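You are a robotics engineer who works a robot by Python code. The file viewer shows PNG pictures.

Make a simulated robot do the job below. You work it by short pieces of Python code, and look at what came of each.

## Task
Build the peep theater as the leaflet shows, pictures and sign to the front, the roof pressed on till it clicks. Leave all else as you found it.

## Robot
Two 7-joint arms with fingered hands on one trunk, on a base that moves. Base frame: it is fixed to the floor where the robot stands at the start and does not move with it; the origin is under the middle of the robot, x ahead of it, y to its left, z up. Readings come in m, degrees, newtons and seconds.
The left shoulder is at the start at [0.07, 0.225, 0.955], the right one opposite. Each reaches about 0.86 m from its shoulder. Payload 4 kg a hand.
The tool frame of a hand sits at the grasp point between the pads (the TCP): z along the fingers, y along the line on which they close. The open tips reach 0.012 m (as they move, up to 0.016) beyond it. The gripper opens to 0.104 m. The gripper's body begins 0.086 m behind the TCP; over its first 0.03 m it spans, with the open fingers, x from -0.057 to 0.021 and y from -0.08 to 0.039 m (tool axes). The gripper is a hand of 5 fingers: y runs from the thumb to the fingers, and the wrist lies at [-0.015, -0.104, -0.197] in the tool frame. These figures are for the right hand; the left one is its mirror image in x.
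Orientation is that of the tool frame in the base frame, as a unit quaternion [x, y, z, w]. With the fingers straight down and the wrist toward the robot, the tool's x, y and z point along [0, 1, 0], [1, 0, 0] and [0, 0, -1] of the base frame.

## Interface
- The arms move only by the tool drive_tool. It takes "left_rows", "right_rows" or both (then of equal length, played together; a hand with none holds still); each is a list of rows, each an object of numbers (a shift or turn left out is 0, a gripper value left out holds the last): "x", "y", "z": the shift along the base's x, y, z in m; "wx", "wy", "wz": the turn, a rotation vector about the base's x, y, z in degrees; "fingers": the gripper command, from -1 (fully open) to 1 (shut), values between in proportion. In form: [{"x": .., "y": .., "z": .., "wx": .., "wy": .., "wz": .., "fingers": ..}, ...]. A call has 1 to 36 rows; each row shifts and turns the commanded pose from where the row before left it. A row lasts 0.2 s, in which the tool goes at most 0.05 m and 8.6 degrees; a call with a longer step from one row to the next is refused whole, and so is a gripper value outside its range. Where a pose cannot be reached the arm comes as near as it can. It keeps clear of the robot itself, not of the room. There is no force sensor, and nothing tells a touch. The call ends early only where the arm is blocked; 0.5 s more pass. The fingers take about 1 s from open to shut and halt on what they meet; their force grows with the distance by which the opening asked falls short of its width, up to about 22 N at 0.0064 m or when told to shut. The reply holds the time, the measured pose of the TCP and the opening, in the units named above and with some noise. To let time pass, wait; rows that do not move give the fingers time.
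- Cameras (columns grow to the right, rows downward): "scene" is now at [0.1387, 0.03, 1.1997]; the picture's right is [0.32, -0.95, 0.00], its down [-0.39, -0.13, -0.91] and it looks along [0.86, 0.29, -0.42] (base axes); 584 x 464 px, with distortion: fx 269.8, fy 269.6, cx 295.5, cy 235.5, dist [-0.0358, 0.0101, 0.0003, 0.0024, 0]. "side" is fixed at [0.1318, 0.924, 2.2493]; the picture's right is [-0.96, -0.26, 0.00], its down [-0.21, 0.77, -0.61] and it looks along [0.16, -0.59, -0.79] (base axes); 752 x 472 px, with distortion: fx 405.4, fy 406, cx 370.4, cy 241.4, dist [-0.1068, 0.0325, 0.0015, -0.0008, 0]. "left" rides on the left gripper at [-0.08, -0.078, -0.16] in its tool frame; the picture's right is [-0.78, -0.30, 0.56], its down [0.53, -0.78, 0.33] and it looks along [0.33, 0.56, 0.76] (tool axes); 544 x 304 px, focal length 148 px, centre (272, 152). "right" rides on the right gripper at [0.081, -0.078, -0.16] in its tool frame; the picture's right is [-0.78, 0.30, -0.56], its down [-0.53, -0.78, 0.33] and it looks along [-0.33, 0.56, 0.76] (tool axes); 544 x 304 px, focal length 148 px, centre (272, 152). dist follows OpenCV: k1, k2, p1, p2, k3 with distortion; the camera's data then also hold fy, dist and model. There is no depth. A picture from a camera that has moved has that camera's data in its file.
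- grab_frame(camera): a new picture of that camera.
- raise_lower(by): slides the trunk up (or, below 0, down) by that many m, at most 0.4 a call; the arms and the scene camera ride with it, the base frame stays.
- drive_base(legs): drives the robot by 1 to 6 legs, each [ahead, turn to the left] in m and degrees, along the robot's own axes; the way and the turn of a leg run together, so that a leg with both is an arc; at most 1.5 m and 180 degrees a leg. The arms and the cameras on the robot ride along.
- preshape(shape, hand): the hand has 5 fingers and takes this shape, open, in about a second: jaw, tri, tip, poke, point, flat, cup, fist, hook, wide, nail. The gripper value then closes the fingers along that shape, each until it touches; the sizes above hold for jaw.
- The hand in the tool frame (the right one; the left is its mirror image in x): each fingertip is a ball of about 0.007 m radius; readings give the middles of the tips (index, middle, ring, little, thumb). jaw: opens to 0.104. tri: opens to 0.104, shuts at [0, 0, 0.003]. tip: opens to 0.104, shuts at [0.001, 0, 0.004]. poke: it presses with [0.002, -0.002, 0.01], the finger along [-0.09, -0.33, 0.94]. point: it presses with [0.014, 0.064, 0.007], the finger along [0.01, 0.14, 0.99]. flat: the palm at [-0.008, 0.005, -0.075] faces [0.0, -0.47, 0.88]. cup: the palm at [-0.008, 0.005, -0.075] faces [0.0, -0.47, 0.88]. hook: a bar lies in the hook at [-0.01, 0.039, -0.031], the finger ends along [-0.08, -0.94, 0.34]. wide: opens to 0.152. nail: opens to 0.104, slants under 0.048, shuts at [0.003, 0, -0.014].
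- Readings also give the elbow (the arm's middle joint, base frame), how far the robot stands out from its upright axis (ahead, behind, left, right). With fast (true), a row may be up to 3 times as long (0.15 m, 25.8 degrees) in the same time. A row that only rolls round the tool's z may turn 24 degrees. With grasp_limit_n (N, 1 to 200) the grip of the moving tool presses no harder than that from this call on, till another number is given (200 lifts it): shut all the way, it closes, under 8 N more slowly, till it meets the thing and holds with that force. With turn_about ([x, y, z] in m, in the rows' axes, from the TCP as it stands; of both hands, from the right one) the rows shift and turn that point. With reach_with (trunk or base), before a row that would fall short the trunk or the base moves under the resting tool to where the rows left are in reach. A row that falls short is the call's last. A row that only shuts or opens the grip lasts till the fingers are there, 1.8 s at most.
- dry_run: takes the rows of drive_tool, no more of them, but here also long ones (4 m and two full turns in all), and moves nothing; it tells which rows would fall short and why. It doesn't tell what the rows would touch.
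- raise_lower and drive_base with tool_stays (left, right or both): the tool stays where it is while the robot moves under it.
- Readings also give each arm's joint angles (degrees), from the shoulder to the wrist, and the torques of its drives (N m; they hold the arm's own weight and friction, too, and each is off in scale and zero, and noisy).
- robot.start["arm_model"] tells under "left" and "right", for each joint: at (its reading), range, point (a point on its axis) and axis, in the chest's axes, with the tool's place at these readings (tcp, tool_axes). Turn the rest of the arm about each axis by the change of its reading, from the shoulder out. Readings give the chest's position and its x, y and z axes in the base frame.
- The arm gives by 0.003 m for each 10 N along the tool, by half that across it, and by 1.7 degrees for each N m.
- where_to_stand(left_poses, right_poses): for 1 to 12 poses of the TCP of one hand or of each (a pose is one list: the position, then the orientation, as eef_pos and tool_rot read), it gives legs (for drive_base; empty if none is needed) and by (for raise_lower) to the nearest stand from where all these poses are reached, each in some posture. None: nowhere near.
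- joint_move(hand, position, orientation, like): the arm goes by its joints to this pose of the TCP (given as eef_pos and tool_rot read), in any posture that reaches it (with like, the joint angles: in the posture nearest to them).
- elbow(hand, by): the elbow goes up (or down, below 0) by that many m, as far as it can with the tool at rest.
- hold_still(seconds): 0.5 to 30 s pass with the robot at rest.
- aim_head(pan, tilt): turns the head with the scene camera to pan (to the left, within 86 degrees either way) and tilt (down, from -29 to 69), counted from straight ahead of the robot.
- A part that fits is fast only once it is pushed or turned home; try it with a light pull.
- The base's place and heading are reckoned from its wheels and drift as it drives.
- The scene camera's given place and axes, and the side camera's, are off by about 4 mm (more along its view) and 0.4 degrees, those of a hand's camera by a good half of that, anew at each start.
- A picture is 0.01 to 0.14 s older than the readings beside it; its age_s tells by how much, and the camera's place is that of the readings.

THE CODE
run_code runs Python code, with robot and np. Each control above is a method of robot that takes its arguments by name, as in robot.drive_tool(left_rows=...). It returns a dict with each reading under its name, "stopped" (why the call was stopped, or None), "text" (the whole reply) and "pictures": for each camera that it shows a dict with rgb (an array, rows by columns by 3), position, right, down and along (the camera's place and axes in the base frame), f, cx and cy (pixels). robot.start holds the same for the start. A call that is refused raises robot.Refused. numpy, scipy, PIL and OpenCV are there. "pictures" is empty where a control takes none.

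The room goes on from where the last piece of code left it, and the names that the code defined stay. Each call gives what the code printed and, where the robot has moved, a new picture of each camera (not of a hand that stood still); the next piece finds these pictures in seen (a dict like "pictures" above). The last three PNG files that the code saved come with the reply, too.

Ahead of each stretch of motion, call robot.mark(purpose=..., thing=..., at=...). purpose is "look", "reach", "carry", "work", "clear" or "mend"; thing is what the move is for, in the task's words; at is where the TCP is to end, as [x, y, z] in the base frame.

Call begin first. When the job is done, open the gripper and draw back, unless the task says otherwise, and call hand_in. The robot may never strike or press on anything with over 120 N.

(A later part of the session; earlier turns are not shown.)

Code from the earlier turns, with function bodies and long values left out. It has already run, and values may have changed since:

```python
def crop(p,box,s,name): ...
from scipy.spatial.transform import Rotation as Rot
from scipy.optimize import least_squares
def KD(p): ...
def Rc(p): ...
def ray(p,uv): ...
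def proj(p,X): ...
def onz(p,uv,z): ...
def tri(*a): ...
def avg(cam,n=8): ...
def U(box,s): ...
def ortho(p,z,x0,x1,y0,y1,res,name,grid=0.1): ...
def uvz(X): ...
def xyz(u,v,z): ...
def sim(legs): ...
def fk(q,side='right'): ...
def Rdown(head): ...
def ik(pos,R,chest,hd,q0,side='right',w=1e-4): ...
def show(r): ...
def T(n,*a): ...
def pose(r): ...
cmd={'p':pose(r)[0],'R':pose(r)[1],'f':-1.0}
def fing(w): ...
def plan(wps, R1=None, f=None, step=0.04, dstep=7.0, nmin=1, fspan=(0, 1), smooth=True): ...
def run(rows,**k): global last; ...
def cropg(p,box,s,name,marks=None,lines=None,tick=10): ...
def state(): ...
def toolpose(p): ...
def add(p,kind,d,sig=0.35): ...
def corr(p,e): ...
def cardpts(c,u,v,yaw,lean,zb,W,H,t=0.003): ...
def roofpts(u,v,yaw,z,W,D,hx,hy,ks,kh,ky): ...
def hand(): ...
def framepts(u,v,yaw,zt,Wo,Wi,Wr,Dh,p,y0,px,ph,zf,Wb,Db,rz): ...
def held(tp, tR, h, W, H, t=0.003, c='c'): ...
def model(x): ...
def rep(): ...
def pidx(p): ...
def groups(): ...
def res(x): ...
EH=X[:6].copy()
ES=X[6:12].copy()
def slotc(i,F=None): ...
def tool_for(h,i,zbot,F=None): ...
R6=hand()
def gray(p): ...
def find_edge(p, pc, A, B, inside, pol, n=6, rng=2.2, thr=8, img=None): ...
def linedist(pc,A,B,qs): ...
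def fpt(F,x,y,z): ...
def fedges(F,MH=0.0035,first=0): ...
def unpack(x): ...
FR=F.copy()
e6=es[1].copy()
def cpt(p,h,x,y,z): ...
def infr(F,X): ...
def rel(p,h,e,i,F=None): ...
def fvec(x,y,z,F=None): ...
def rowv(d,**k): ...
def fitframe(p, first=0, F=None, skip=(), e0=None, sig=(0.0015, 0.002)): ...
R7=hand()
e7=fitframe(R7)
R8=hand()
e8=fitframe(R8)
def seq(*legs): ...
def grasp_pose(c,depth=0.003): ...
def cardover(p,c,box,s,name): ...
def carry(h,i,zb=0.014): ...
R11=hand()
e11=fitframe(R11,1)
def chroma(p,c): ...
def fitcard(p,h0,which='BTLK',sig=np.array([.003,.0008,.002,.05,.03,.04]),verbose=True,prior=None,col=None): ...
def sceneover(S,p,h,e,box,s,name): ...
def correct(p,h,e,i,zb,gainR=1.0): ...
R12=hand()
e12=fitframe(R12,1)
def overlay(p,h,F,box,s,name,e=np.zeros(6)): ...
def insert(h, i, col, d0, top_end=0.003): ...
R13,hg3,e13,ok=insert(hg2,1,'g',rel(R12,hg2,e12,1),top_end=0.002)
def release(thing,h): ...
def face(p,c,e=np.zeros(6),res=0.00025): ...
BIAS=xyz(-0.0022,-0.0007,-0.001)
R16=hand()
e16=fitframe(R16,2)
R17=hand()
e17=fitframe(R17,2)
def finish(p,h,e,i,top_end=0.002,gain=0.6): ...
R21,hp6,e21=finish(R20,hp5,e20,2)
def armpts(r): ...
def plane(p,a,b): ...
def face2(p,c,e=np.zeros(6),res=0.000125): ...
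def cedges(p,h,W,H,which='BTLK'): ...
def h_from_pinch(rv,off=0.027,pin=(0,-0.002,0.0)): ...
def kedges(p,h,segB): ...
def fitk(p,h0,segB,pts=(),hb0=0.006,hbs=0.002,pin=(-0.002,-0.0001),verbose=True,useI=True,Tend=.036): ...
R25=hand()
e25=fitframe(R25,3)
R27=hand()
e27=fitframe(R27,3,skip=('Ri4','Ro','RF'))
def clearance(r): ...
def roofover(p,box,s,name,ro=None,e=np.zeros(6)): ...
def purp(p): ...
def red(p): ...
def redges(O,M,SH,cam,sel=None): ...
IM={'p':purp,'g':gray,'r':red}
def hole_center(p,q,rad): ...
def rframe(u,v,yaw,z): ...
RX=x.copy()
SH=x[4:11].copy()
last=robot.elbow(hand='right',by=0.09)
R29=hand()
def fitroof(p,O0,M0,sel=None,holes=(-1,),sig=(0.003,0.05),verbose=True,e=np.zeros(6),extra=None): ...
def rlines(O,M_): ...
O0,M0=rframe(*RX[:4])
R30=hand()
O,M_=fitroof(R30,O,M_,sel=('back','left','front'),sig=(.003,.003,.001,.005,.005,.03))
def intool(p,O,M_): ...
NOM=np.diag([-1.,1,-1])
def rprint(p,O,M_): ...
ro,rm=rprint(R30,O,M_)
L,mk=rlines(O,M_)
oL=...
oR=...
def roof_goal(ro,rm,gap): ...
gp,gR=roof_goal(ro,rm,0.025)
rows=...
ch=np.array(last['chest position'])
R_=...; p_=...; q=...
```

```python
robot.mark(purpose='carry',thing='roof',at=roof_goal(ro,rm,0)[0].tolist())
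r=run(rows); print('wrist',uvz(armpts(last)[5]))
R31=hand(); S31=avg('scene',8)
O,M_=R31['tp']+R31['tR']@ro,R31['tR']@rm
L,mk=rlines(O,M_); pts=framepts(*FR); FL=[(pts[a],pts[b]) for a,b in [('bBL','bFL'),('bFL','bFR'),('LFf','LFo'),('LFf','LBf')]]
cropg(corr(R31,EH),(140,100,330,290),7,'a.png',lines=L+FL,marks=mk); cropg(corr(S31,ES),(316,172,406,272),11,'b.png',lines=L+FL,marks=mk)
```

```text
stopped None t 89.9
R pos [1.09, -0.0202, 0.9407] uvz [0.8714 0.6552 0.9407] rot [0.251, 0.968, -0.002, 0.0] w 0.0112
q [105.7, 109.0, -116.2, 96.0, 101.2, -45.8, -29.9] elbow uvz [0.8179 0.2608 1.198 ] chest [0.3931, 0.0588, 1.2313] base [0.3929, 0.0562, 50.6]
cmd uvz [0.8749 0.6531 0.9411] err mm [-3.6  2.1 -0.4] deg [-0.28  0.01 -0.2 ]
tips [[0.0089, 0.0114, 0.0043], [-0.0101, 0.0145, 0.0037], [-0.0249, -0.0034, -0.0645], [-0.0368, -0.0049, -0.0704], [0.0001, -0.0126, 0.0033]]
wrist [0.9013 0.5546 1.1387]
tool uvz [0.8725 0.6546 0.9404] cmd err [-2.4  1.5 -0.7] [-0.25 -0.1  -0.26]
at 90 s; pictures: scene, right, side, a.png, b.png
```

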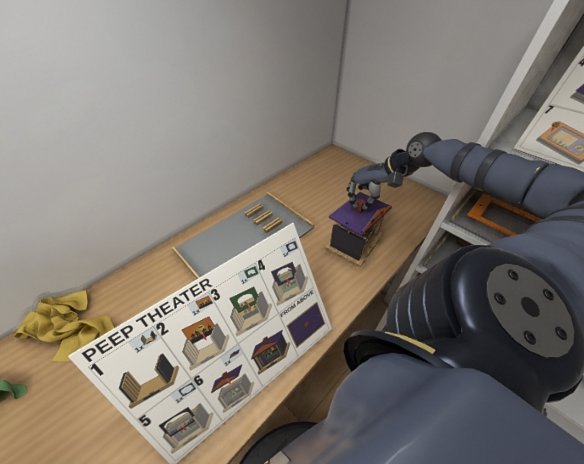

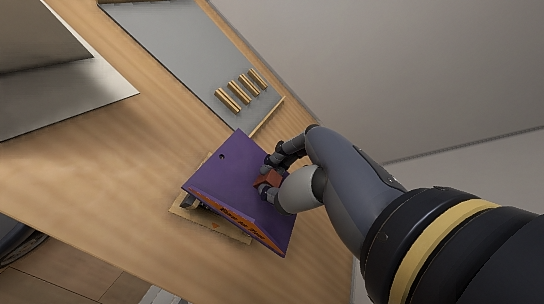

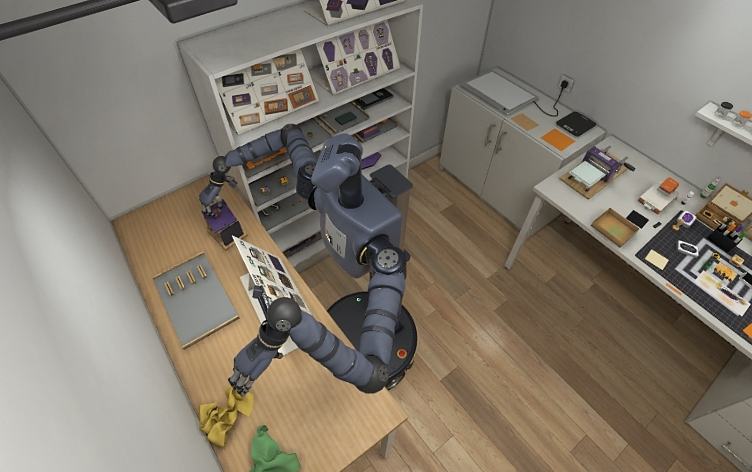

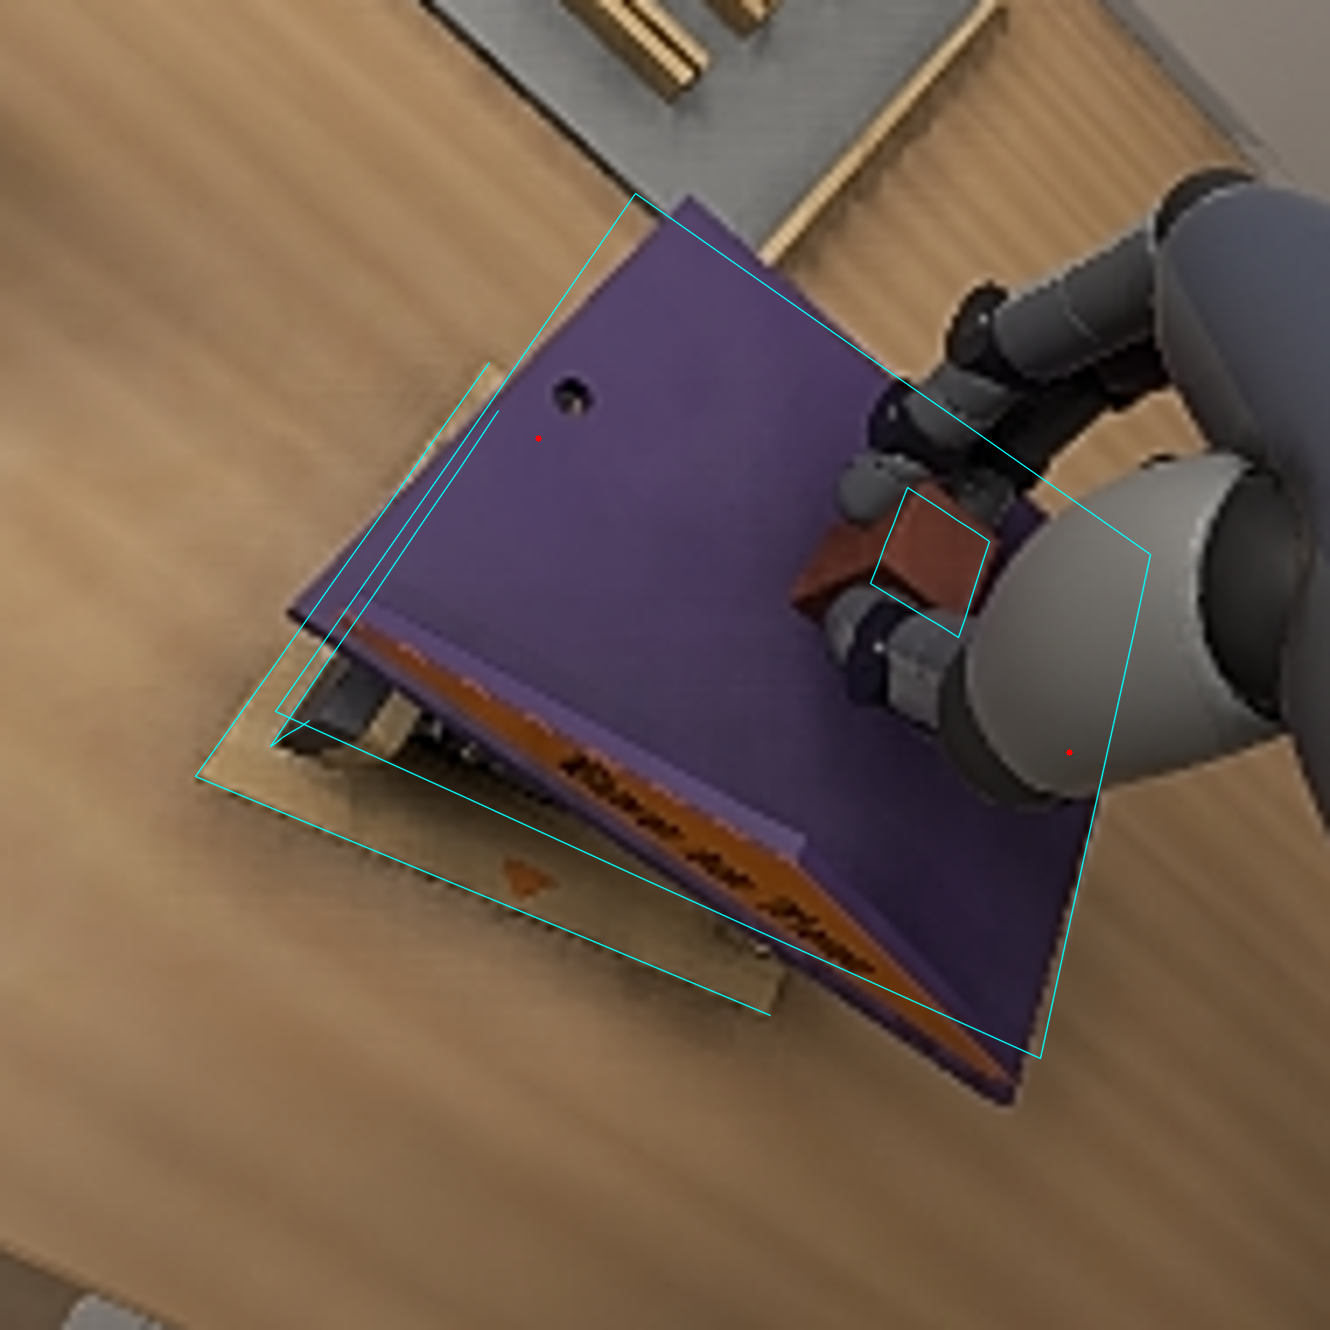

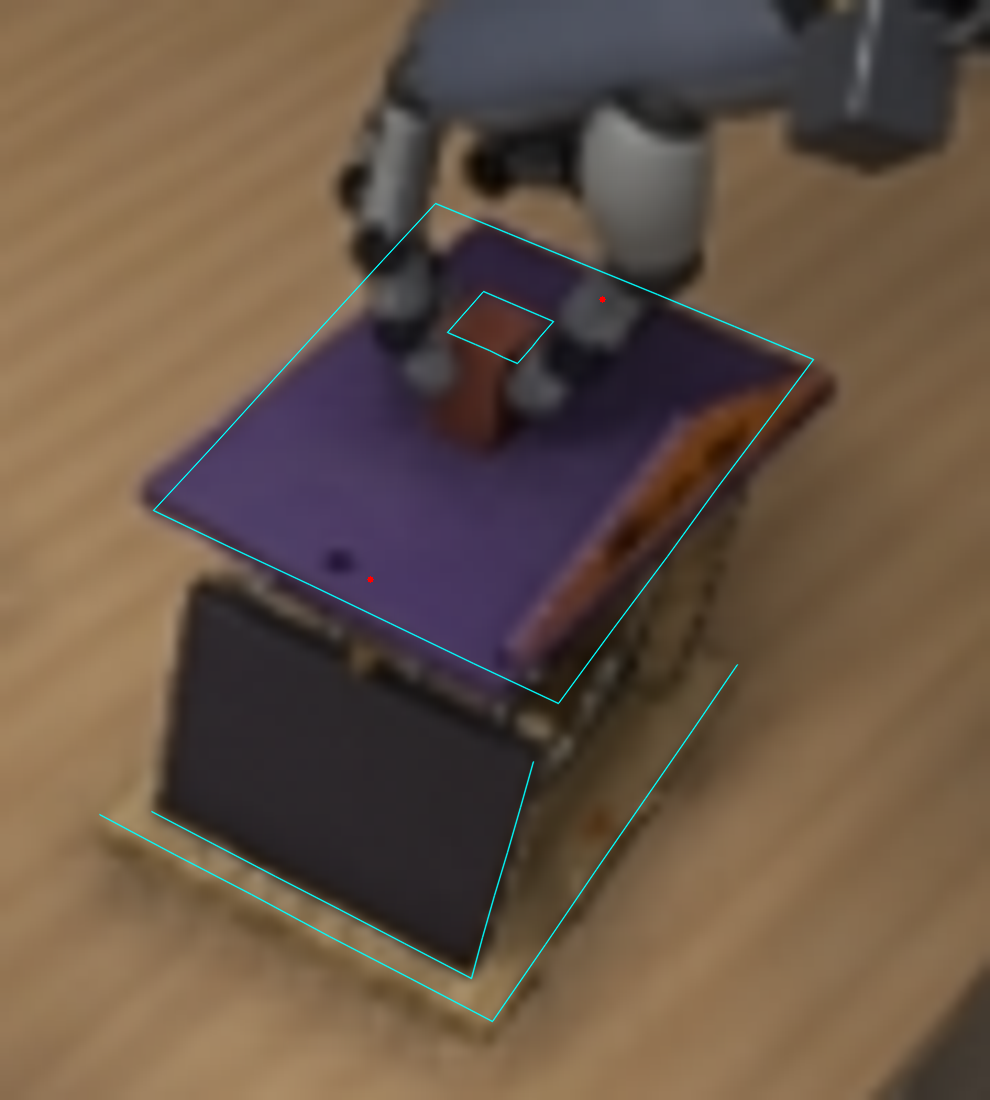

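```python
k7=U((140,100),7); s11=U((316,172),11)
W,D,th,hx,ks,kh,ky=SH
def pnp(O0,M0,items):
    un=lambda x:(O0+M0@x[:3],M0@Rot.from_rotvec(x[3:]).as_matrix())
    def rs(x):
        O,M_=un(x); return np.concatenate([(proj(pc,O+M_@np.array(l))[0]-q)/sg_ for pc,l,q,sg_ in items])
    s=least_squares(rs,np.zeros(6),x_scale=0.01); print(s.fun.round(1)); return un(s.x)
pc=corr(R31,EH); sc=corr(S31,ES)
O,M_=pnp(O,M_,[(pc,(-W/2,D/2,0),k7(690,196),.4),(pc,(-W/2,-D/2,0),k7(287,608),.4),(pc,(W/2,-D/2,0),k7(1016,1098),.6),(pc,(-hx,0,0),k7(573,396),.3),(pc,(-ks,ky+ks,kh),k7(922,478),.5),(pc,(-ks,ky-ks,kh),k7(877,555),.5),
 (sc,(-hx,0,0),s11(340,562),.8),(sc,(-W/2,D/2,0),s11(138,488),.8),(sc,(W/2,-D/2,0),s11(838,378),.8)])
def redges(O,M,SH,cam,sel=None):
    W,D,th,hx,ks,kh,ky=SH; f=lambda x,y,z:O+M@np.array([x,y,z]); c=M.T@(cam-O); E=[]; mid=f(0,0,0)
    zl=-th if c[0]<-W/2 else 0; zf=-th if c[1]<-D/2 else 0
    E.append(('back',f(-W/2+.004,D/2,0),f(-0.025,D/2,0),mid,1,8,'p'))
    E.append(('left',f(-W/2,-D/2+.006,zl),f(-W/2,D/2-.004,zl),mid,1,12,'p'))
    E.append(('right',f(W/2,-D/2+.008,0),f(W/2,-0.017,0),mid,1,7,'p'))
    E.append(('front',f(-W/2+.002,-D/2,zf),f(W/2-.004,-D/2,zf),mid,1,16,'p'))
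    kc=f(0,ky,kh)
    E.append(('kb',f(-ks*.6,ky+ks,kh),f(ks*.6,ky+ks,kh),kc,1,3,'r'))
    E.append(('kf',f(-ks*.6,ky-ks,kh),f(ks*.6,ky-ks,kh),kc,1,3,'g'))
    E.append(('kl',f(-ks,ky-ks*.6,kh),f(-ks,ky+ks*.6,kh),kc,1,3,'g'))
    return [x for x in E if sel is None or x[0] in sel]
O,M_=fitroof(R31,O,M_,sel=('back','left','front','right','kf','kl'),sig=(.003,.03))
ro,rm=rprint(R31,O,M_)
for t in R31['tips'][[0,1,4]]: print('tip in roof frame',(rm.T@(t-ro)-[0,ky,0])*1000)
def rrel(p,ro,rm,e=np.zeros(6)):
    tp,tR=toolpose(corr(p,e)); O,M_=tp+tR@ro,tR@rm; o=[]
    for nm,l,g in (('holeL',(-hx,0,-th),(-hx,0,0)),('holeR',(hx,0,-th),(hx,0,0)),('back',(0,.05,-th),(0,.05,0)),('front',(0,-.05,-th),(0,-.05,0))):
        d=infr(FR,O+M_@np.array(l))-[0,0,FR[3]]-g; o.append(d); print(nm,(d*1000).round(1),end='  ')
    print(); return np.array(o)
rrel(R31,ro,rm)
L,mk=rlines(O,M_); cropg(corr(R31,EH),(160,110,320,270),8,'a.png',lines=L+FL,marks=mk+list(R31['tp']+R31['tips'][[0,1,4]]@R31['tR'].T)); cropg(corr(S31,ES),(316,172,406,272),10,'b.png',lines=L+FL,marks=mk); cropg(R31,(240,150,300,210),18,'c.png')
```

```text
[-0.3 -0.7  0.8  0.1 -0.9  1.  -0.4  0.8  0.  -1.4  0.3  0.2 -0.8 -0.  -0.6 -0.4 -0.2 -0.4]
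back [ 0.   0.   0.   0.  -0.1  0.   0.1  0.1]
left [ 0.2  0.1  0.2  0.   0.   0.  -0.1  0.1 -0.2 -0.1 -0.1  0. ]
right [ 0.   0.2  0.1  0.   0.   0.  -0.1]
front [-0.4 -0.3 -0.2  0.1  0.   0.3 -0.1 -0.  -0.  -0.   0.2  0.1 -0.  -0.  -0.  -0. ]
kf [0.2 0.2]
kl [ 0.1 -0.1  0.1]
holes [array([1.03, 0.96])] x [-0.0002 -0.0008  0.0004 -0.01    0.0124 -0.0025] sd [0.0001 0.0001 0.0002 0.0045 0.0038 0.0018]
knob top in tool [-0.0021  0.0015 -0.0099] roof turn in hand deg (roof axes) [-4.1  -0.16 -9.62]
tip in roof frame [-12.6565   8.9167  20.6208]
tip in roof frame [ 5.5648 15.0955 21.5019]
tip in roof frame [  0.0316 -13.2864  19.9338]
holeL [ 1.2 12.4 25. ]  holeR [-0.3 -7.3 26.5]  back [ 8.   1.8 22.1]  front [-7.1  3.2 29.4]
at 90 s; pictures: a.png, b.png, c.png
```

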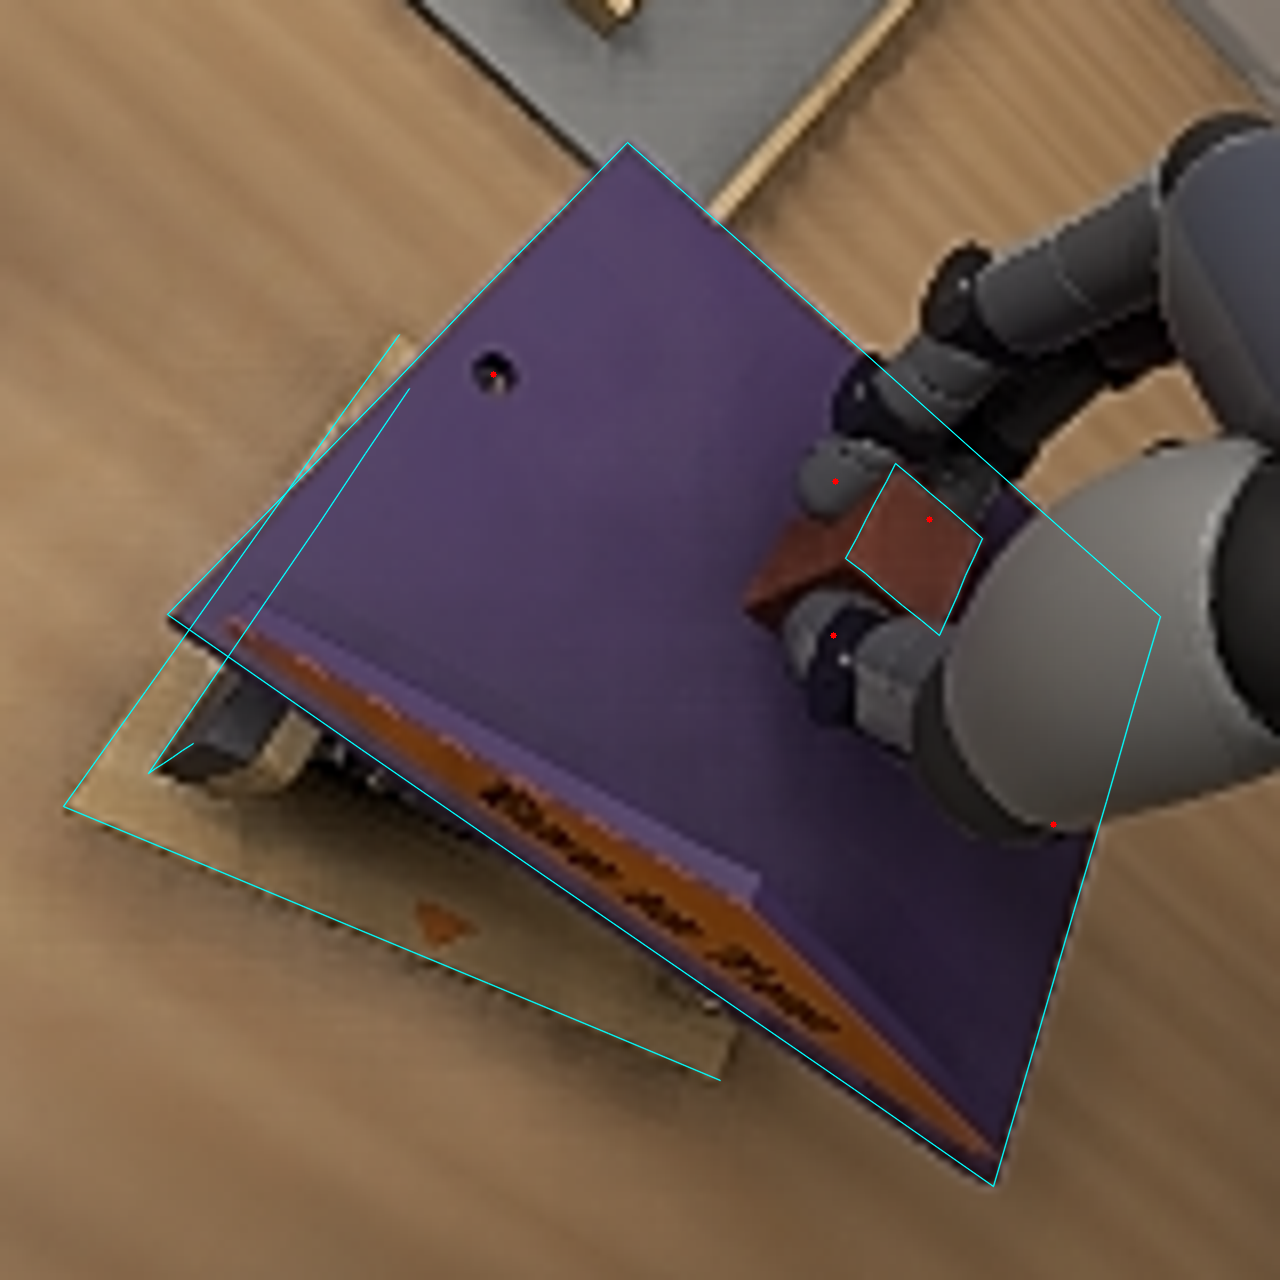

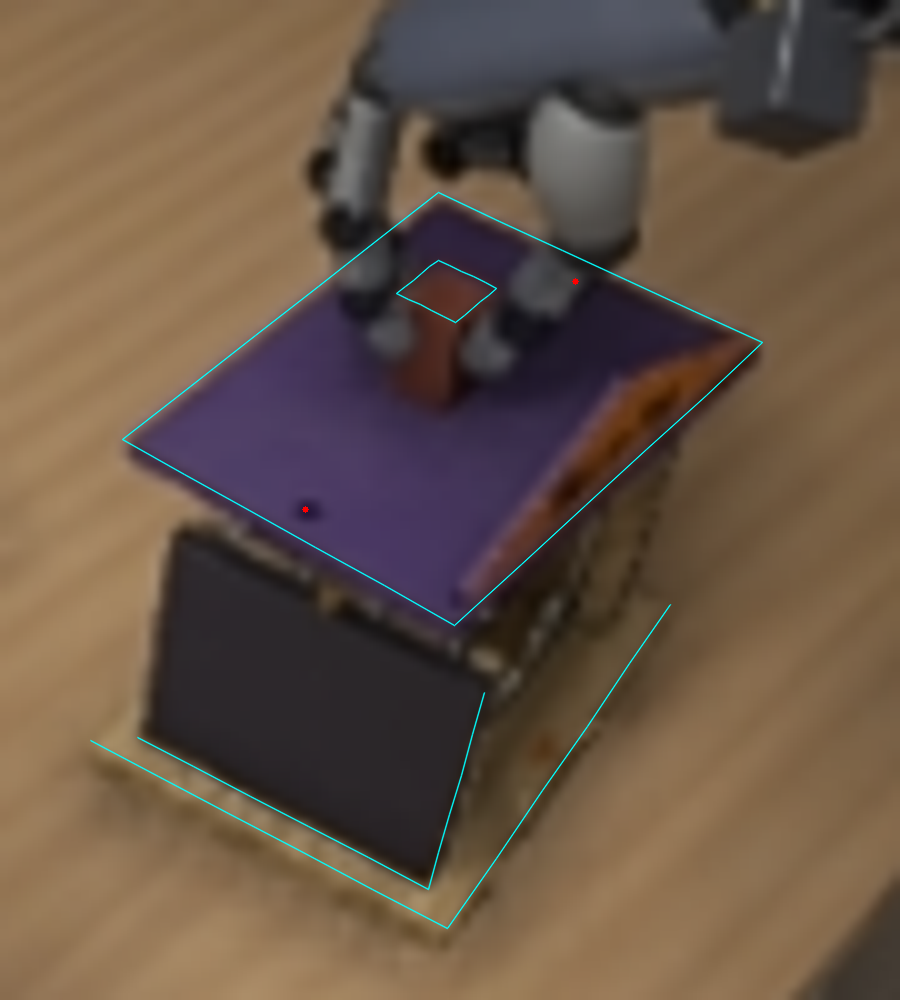

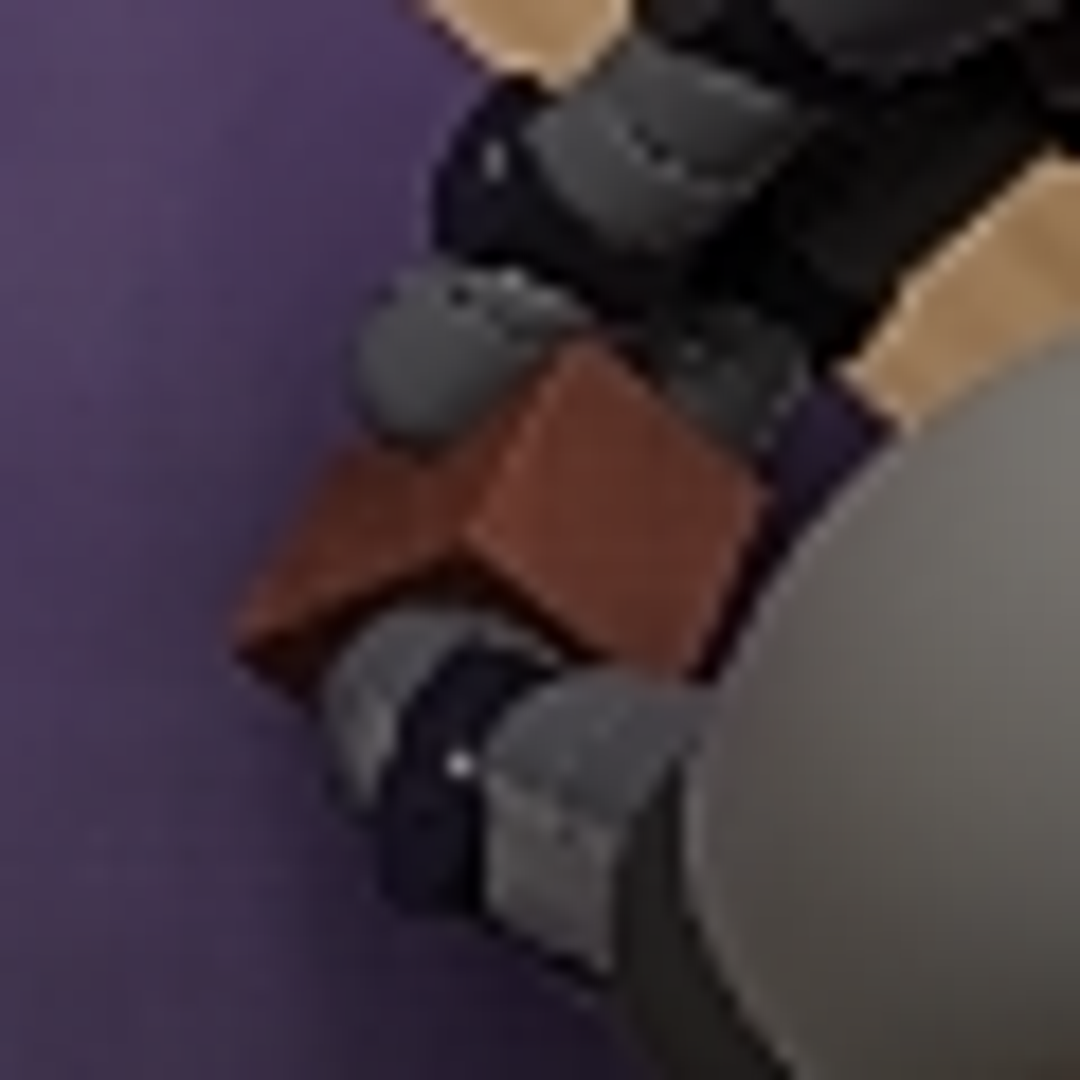

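```python
def tri_center(p,q,R_=7):
    a=p['rgb'].astype(float); g=(a[...,0]-a[...,1])/(a[...,0]+5)
    for it in range(2):
        x0,y0=int(round(q[0])),int(round(q[1])); sub=g[y0-R_:y0+R_+1,x0-R_:x0+R_+1]; Y,X_=np.mgrid[y0-R_:y0+R_+1,x0-R_:x0+R_+1]
        bg=np.median(sub); pk=g[y0-1:y0+2,x0-1:x0+2].max(); w=np.clip((sub-bg)/(pk-bg)-0.25,0,0.6)*(a[y0-R_:y0+R_+1,x0-R_:x0+R_+1,0]>70)
        q=np.array([(w*X_).sum(),(w*Y).sum()])/w.sum()
    return q
TC=[]
for p,e in [(R6,e6),(R7,e7),(R8,e8),(R11,e11),(R12,e12),(R13,e13),(R16,e16),(R17,e17),(R21,e21),(R25,e25)]:
    pc=corr(p,EH+e); q=tri_center(p,proj(pc,fpt(FR,0,-0.054,FR[12]))[0]); TC.append(infr(FR,onz(pc,q,FR[12])))
TC=np.array(TC); print(TC.mean(0),TC.std(0)); TRI=np.median(TC,0)
def baseedges():
    Wo,Wi,Dh,zf,zt=FR[4],FR[5],FR[7],FR[12],FR[3]; f=lambda *a:fpt(FR,*a)
    return [('Lfl',f(-Wo,-Dh+.003,zf),f(-Wo,-Dh+.02,zf),f(0,0,zf),-1,4),('LFf',f(-Wo+.002,-Dh,zf),f(-Wi-.001,-Dh,zf),f(-Wo,0,zf),-1,3),
            ('Li4',f(-Wi,-Dh+.002,zt),f(-Wi,-Dh+.008,zt),f(0,-Dh,zt),1,2),
            ('bL',f(-FR[13],-FR[14]+.004,zf),f(-FR[13],-FR[14]+.03,zf),f(0,0,zf),1,5),('bF',f(-FR[13]+.004,-FR[14],zf),f(0.03,-FR[14],zf),f(0,0,zf),1,12)]
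for p,e in [(R11,e11),(R12,e12),(R13,e13),(R16,e16),(R21,e21),(R31,np.zeros(6))]:
    pc=corr(p,EH+e); print([(nm,round(float(np.mean(linedist(pc,A,B,qs))),2),len(qs)) for nm,A,B,I,pol,n in baseedges() for qs in [find_edge(p,pc,A,B,I,pol,n,thr=3)] if qs],(tri_center(p,proj(pc,fpt(FR,*TRI))[0])-proj(pc,fpt(FR,*TRI))[0]).round(2))
gp,gR=roof_goal(ro,rm,0.0); q,e_,pts_=ik(gp,gR,np.array(last['chest position']),50.8,np.array(last['right_joint angles']),w=1e-3)
seg=np.array([uvz(a) for a in np.linspace(pts_[3],pts_[5],40)]); print(uvz(gp),q.round(0),seg[[0,-1]],np.hypot(np.maximum(0.955-seg[:,0],0),np.maximum(seg[:,1]-0.476,0)).min())
```

```text
[-0.0003 -0.0547  0.7972] [0.0002 0.0004 0.    ]
[('Lfl', 0.0, 4), ('LFf', -0.37, 3), ('Li4', 0.15, 2), ('bL', -0.12, 5), ('bF', -0.01, 12)] [-0.08  0.17]
[('Lfl', 0.02, 4), ('LFf', -0.37, 3), ('Li4', -0.0, 2), ('bL', -0.2, 5), ('bF', -0.1, 12)] [0.09 0.01]
[('Lfl', 0.02, 4), ('LFf', -0.73, 3), ('Li4', 0.1, 2), ('bL', -0.04, 5), ('bF', -0.1, 12)] [ 0.05 -0.06]
[('Lfl', 0.08, 4), ('LFf', -0.67, 3), ('Li4', -0.05, 2), ('bL', -0.3, 5), ('bF', -0.11, 12)] [-0.06 -0.07]
[('Lfl', 0.02, 4), ('LFf', -0.53, 3), ('Li4', 0.1, 2), ('bL', -0.18, 5), ('bF', 0.19, 12)] [-0.01  0.02]
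[('Lfl', 0.18, 4), ('LFf', -0.5, 3), ('Li4', 0.3, 2), ('bL', 0.0, 5), ('bF', -0.22, 12)] [ 0.13 -0.  ]
[0.8723 0.6497 0.9149] [ 114.  110. -126.   91.  113.  -45.  -51.] [[0.8132 0.2604 1.1808]
 [0.9215 0.5413 1.1043]] 0.05480153044430475
at 90 s; pictures: none, as the robot has not moved
```

```python
BOFF={'Lfl':0.03,'LFf':-0.53,'Li4':0.06,'bL':-0.17,'bF':-0.03}
def fitbase(p,skip=(),sig=(.0008,.0015)):
    e=np.zeros(6); ed=[x for x in baseedges() if x[0] not in skip]
    for it in range(3):
        pc=corr(p,EH+e); m=[find_edge(p,pc,A,B,I,pol,n,thr=3,rng=2.0) for nm,A,B,I,pol,n in ed]; tq=tri_center(p,proj(pc,fpt(FR,*TRI))[0])
        def rs(e):
            pc=corr(p,EH+e); o=[]
            for (nm,A,B,I,pol,n),qs in zip(ed,m):
                if qs: o+=list((linedist(pc,A,B,qs)-BOFF[nm])/0.35)
            return np.r_[o,(proj(pc,fpt(FR,*TRI))[0]-tq)/0.12,e/np.array([sig[0]]*3+[sig[1]]*3)]
        s=least_squares(rs,e,x_scale=0.01,loss='soft_l1'); e=s.x
    print('base fit e',(e*1000).round(2),'n',[len(x) for x in m],'rms',np.sqrt(np.mean(s.fun[:-6]**2)).round(2)); return e
def rcorrect(p,ro,rm,e,gap):
    tp,tR=toolpose(corr(p,e)); gp,gR=roof_goal(ro,rm,gap); rv=Rot.from_matrix(gR@tR.T).as_rotvec()
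    print('shift mm',(uvz(gp-tp)*1000).round(1),'turn',np.degrees(rv).round(2)); return cmd['p']+gp-tp,Rot.from_rotvec(rv).as_matrix()@cmd['R']
def lookroof(ro,rm,verbose=False,skip=(),save=True):
    p=hand(); O,M_=p['tp']+p['tR']@ro,p['tR']@rm
    for k in range(2): O,M_=fitroof(p,O,M_,sel=('back','left','front','right','kf','kl'),holes=(),sig=(.003,.03),verbose=verbose and k)
    ro,rm=rprint(p,O,M_); e=fitbase(p,skip); d=rrel(p,ro,rm,e)
    if save:
        tp,tR=toolpose(corr(p,e)); L,mk=rlines(tp+tR@ro,tR@rm); cropg(corr(p,EH+e),(160,110,320,270),8,'a.png',lines=L+FL)
    return p,ro,rm,e,d
e31=fitbase(R31)
p,R=rcorrect(R31,ro,rm,e31,0.013)
r=run(plan([p],R,nmin=4,dstep=3.5)); print('wrist',uvz(armpts(last)[5]),'elbow',uvz(armpts(last)[3]))
R32,ro,rm,e32,d32=lookroof(ro,rm,True); S32=avg('scene',8); cropg(S32,(316,162,446,272),9,'b.png')
```

```text
base fit e [-0.15 -0.07 -0.2   0.2   0.04 -0.23] n [4, 3, 2, 5, 12] rms 0.49
shift mm [ -0.   -4.8 -12.5] turn [ 3.83 -1.83  8.65]
stopped None t 91.1
R pos [1.0869, -0.026, 0.9285] uvz [0.8725 0.6487 0.9285] rot [0.178, 0.983, 0.036, 0.006] w 0.0118
q [110.4, 110.3, -121.9, 91.6, 113.8, -46.3, -50.2] elbow uvz [0.8143 0.2574 1.1856] chest [0.3931, 0.0587, 1.2313] base [0.3929, 0.0562, 50.6]
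cmd uvz [0.8749 0.6483 0.9286] err mm [-2.4  0.4 -0.1] deg [-0.06  0.09 -0.31]
tips [[0.0074, 0.0061, 0.0017], [-0.0102, 0.0162, 0.0057], [-0.0249, -0.0034, -0.0645], [-0.0368, -0.0049, -0.0704], [-0.0013, -0.0122, 0.0017]]
wrist [0.9218 0.5408 1.1179] elbow [0.8136 0.2579 1.1869]
tool uvz [0.8722 0.6511 0.9285] cmd err [-2.7  2.8 -0.1] [-0.01  0.08 -0.28]
back [ 0.1 -0.   0.1  0.1 -0.  -0.1 -0.  -0. ]
left [ 0.   0.1 -0.1  0.3  0.2  0.   0.  -0.2 -0.2 -0.1 -0.3 -0.2]
right [ 0.1  0.2  0.1  0.   0.  -0.2  0. ]
front [-0.4 -0.4 -0.  -0.  -0.1  0.1 -0.  -0.  -0.   0.1  0.3  0.1 -0.  -0.  -0. ]
kf [0.4 0.1]
kl [-0.1 -0.1  0.5]
holes [] x [-0.     -0.     -0.      0.0002 -0.0005 -0.0003] sd [0.0001 0.0001 0.0002 0.0045 0.0042 0.0019]
knob top in tool [-0.0051  0.0027 -0.0103] roof turn in hand deg (roof axes) [ -4.95  -1.72 -13.04]
base fit e [-0.51  0.19 -0.33  0.15  0.59  0.2 ] n [4, 3, 1, 5, 12] rms 0.69
holeL [ 3.2  6.  12.4]  holeR [ 2.9 -1.8 15.3]  back [ 6.1  2.  13.3]  front [ 0.1  2.2 14.4]
at 91 s; pictures: scene, right, side, a.png, b.png
```

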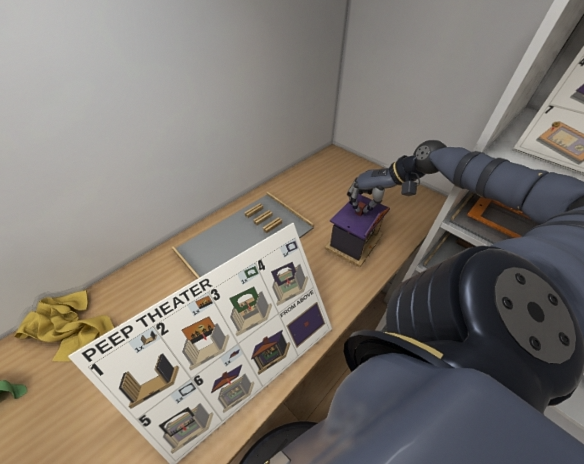

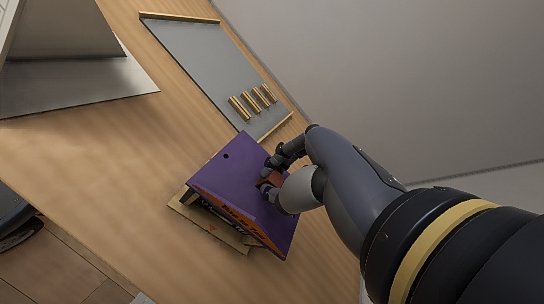

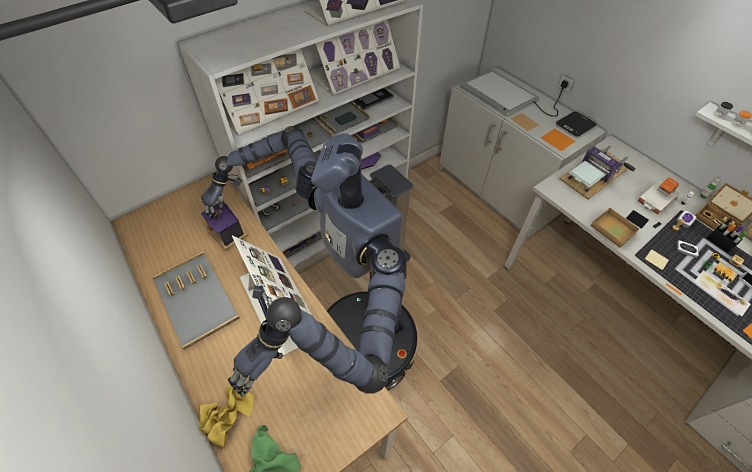

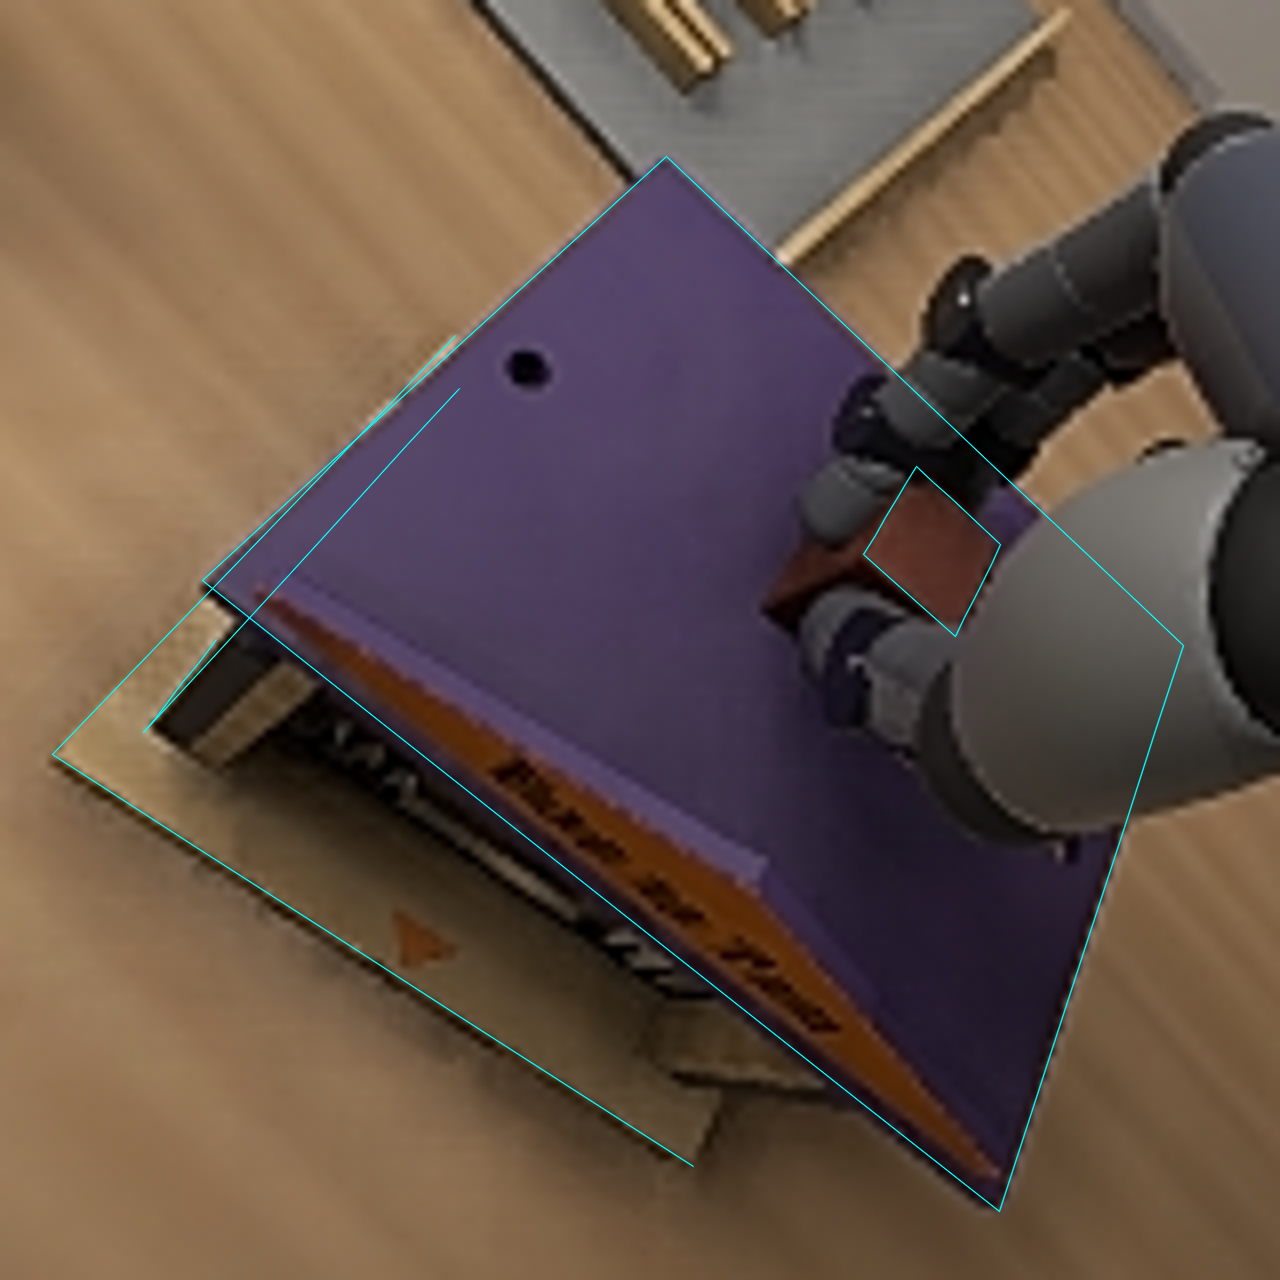

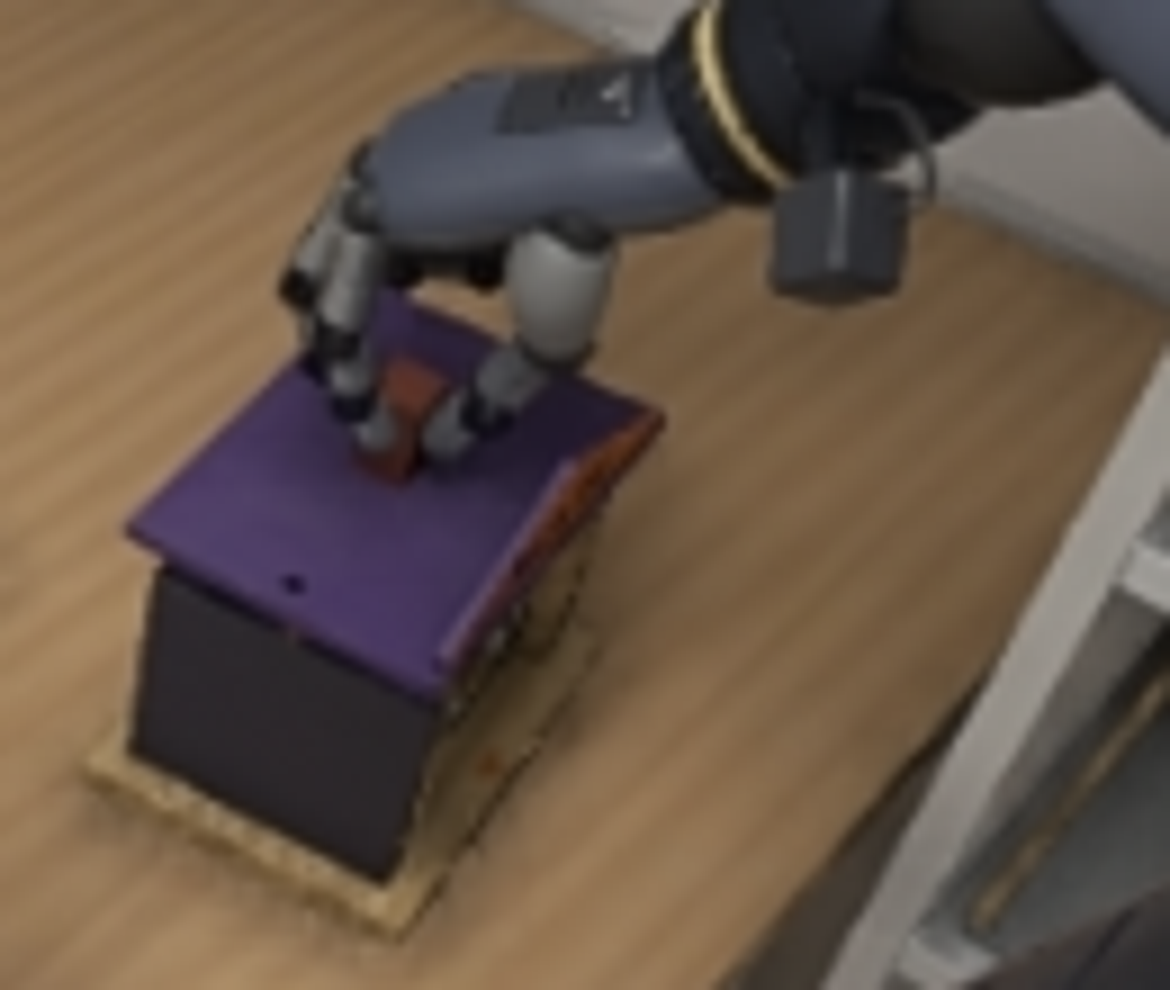

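```python
last=robot.hold_still(seconds=0.7); print(last['right_fingertips'],last['right_gripper_width'])
R33,ro,rm,e33,d33=lookroof(ro,rm,save=False)
for t in R33['tips'][[0,1,4]]: print('tip in roof frame',(rm.T@(t-ro)-[0,ky,0])*1000)
def shelfgap(pts_):
    seg=np.array([uvz(a) for a in np.linspace(pts_[3],pts_[5],60)]); return np.hypot(np.maximum(0.955-seg[:,0],0),np.maximum(seg[:,1]-0.476,0)).min()
gp,gR=roof_goal(ro,rm,0.0); q,e_,pts_=ik(gp,gR,np.array(last['chest position']),50.8,np.array(last['right_joint angles']),w=1e-3)
print('now',shelfgap(armpts(last)),'goal',uvz(gp),q.round(0),uvz(pts_[3]),uvz(pts_[5]),shelfgap(pts_))
```

```text
[[0.0074, 0.0061, 0.0017], [-0.0082, 0.0157, 0.0052], [-0.0249, -0.0034, -0.0645], [-0.0368, -0.0049, -0.0704], [-0.0012, -0.0129, 0.0017]] 0.0118
tool uvz [0.8721 0.6512 0.9286] cmd err [-2.8  2.9  0. ] [-0.04  0.1  -0.32]
knob top in tool [-0.0043  0.0024 -0.0103] roof turn in hand deg (roof axes) [ -4.4   -0.52 -11.72]
base fit e [-0.36  0.23 -0.36  0.08  0.73  0.09] n [4, 3, 1, 5, 12] rms 0.68
holeL [ 1.7  4.5 14. ]  holeR [ 1.6 -0.4 14. ]  back [ 3.5  2.  13.8]  front [-0.2  2.1 14.2]  
tip in roof frame [-12.4252   2.1624  22.4808]
tip in roof frame [ 0.8446 14.9698 19.7142]
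tip in roof frame [ -0.1546 -14.6367  21.0043]
now 0.054751373135049554 goal [0.8705 0.6481 0.9145] [ 112.  110. -126.   90.  117.  -46.  -55.] [0.8143 0.2622 1.1844] [0.9248 0.5409 1.1031] 0.0519645807711611
at 92 s; pictures: scene, side
```

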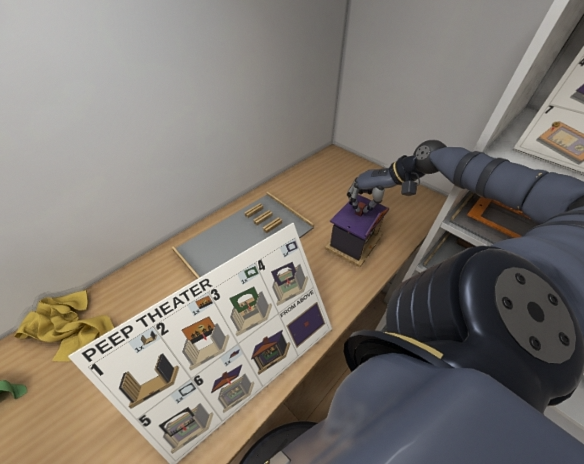

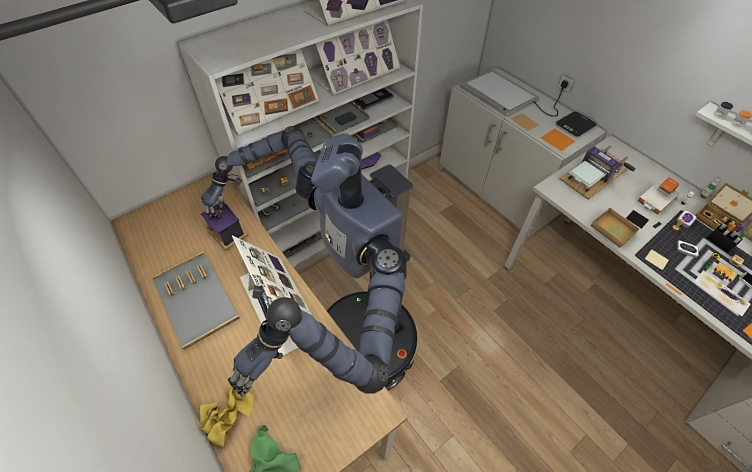

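```python
p,R=rcorrect(R33,ro,rm,e33,0.009)
r=run(plan([p],R,nmin=3)); print('shelf',shelfgap(armpts(last)))
R34,ro,rm,e34,d34=lookroof(ro,rm)
pc=corr(R34,EH+e34); cropg(pc,(205,138,245,178),20,'b.png',marks=[fpt(FR,-0.0658,0,FR[3]+0.005)])
```

```text
shift mm [-1.4 -2.5 -5. ] turn [ 0.23 -0.12  2.12]
stopped None t 92.9
R pos [1.0841, -0.0276, 0.923] uvz [0.8713 0.6457 0.923 ] rot [0.157, 0.987, 0.038, 0.009] w 0.0112
q [111.2, 110.5, -123.3, 90.9, 115.5, -47.0, -54.3] elbow uvz [0.812  0.2566 1.1857] chest [0.3931, 0.0588, 1.2313] base [0.3929, 0.0562, 50.6]
cmd uvz [0.8735 0.6458 0.9236] err mm [-2.2 -0.1 -0.6] deg [-0.15 -0.26  0.01]
tips [[0.0074, 0.0061, 0.0017], [-0.0067, 0.0151, 0.0043], [-0.0249, -0.0034, -0.0645], [-0.0368, -0.0049, -0.0704], [-0.0012, -0.0129, 0.0017]]
shelf 0.051582821617200514
tool uvz [0.8719 0.6463 0.9222] cmd err [-1.6  0.6 -1.4] [-0.24 -0.25 -0.03]
knob top in tool [-0.0035  0.0022 -0.0103] roof turn in hand deg (roof axes) [ -4.19  -0.82 -10.32]
base fit e [-0.07 -0.85  0.85 -1.46  0.22 -0.34] n [4, 3, 1, 4, 12] rms 0.72
holeL [ 0.2 -2.7  6.6]  holeR [0.2 1.2 8.2]  back [-1.3 -0.8  7.7]  front [ 1.7 -0.8  7.1]
at 93 s; pictures: scene, right, side, a.png, b.png
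```

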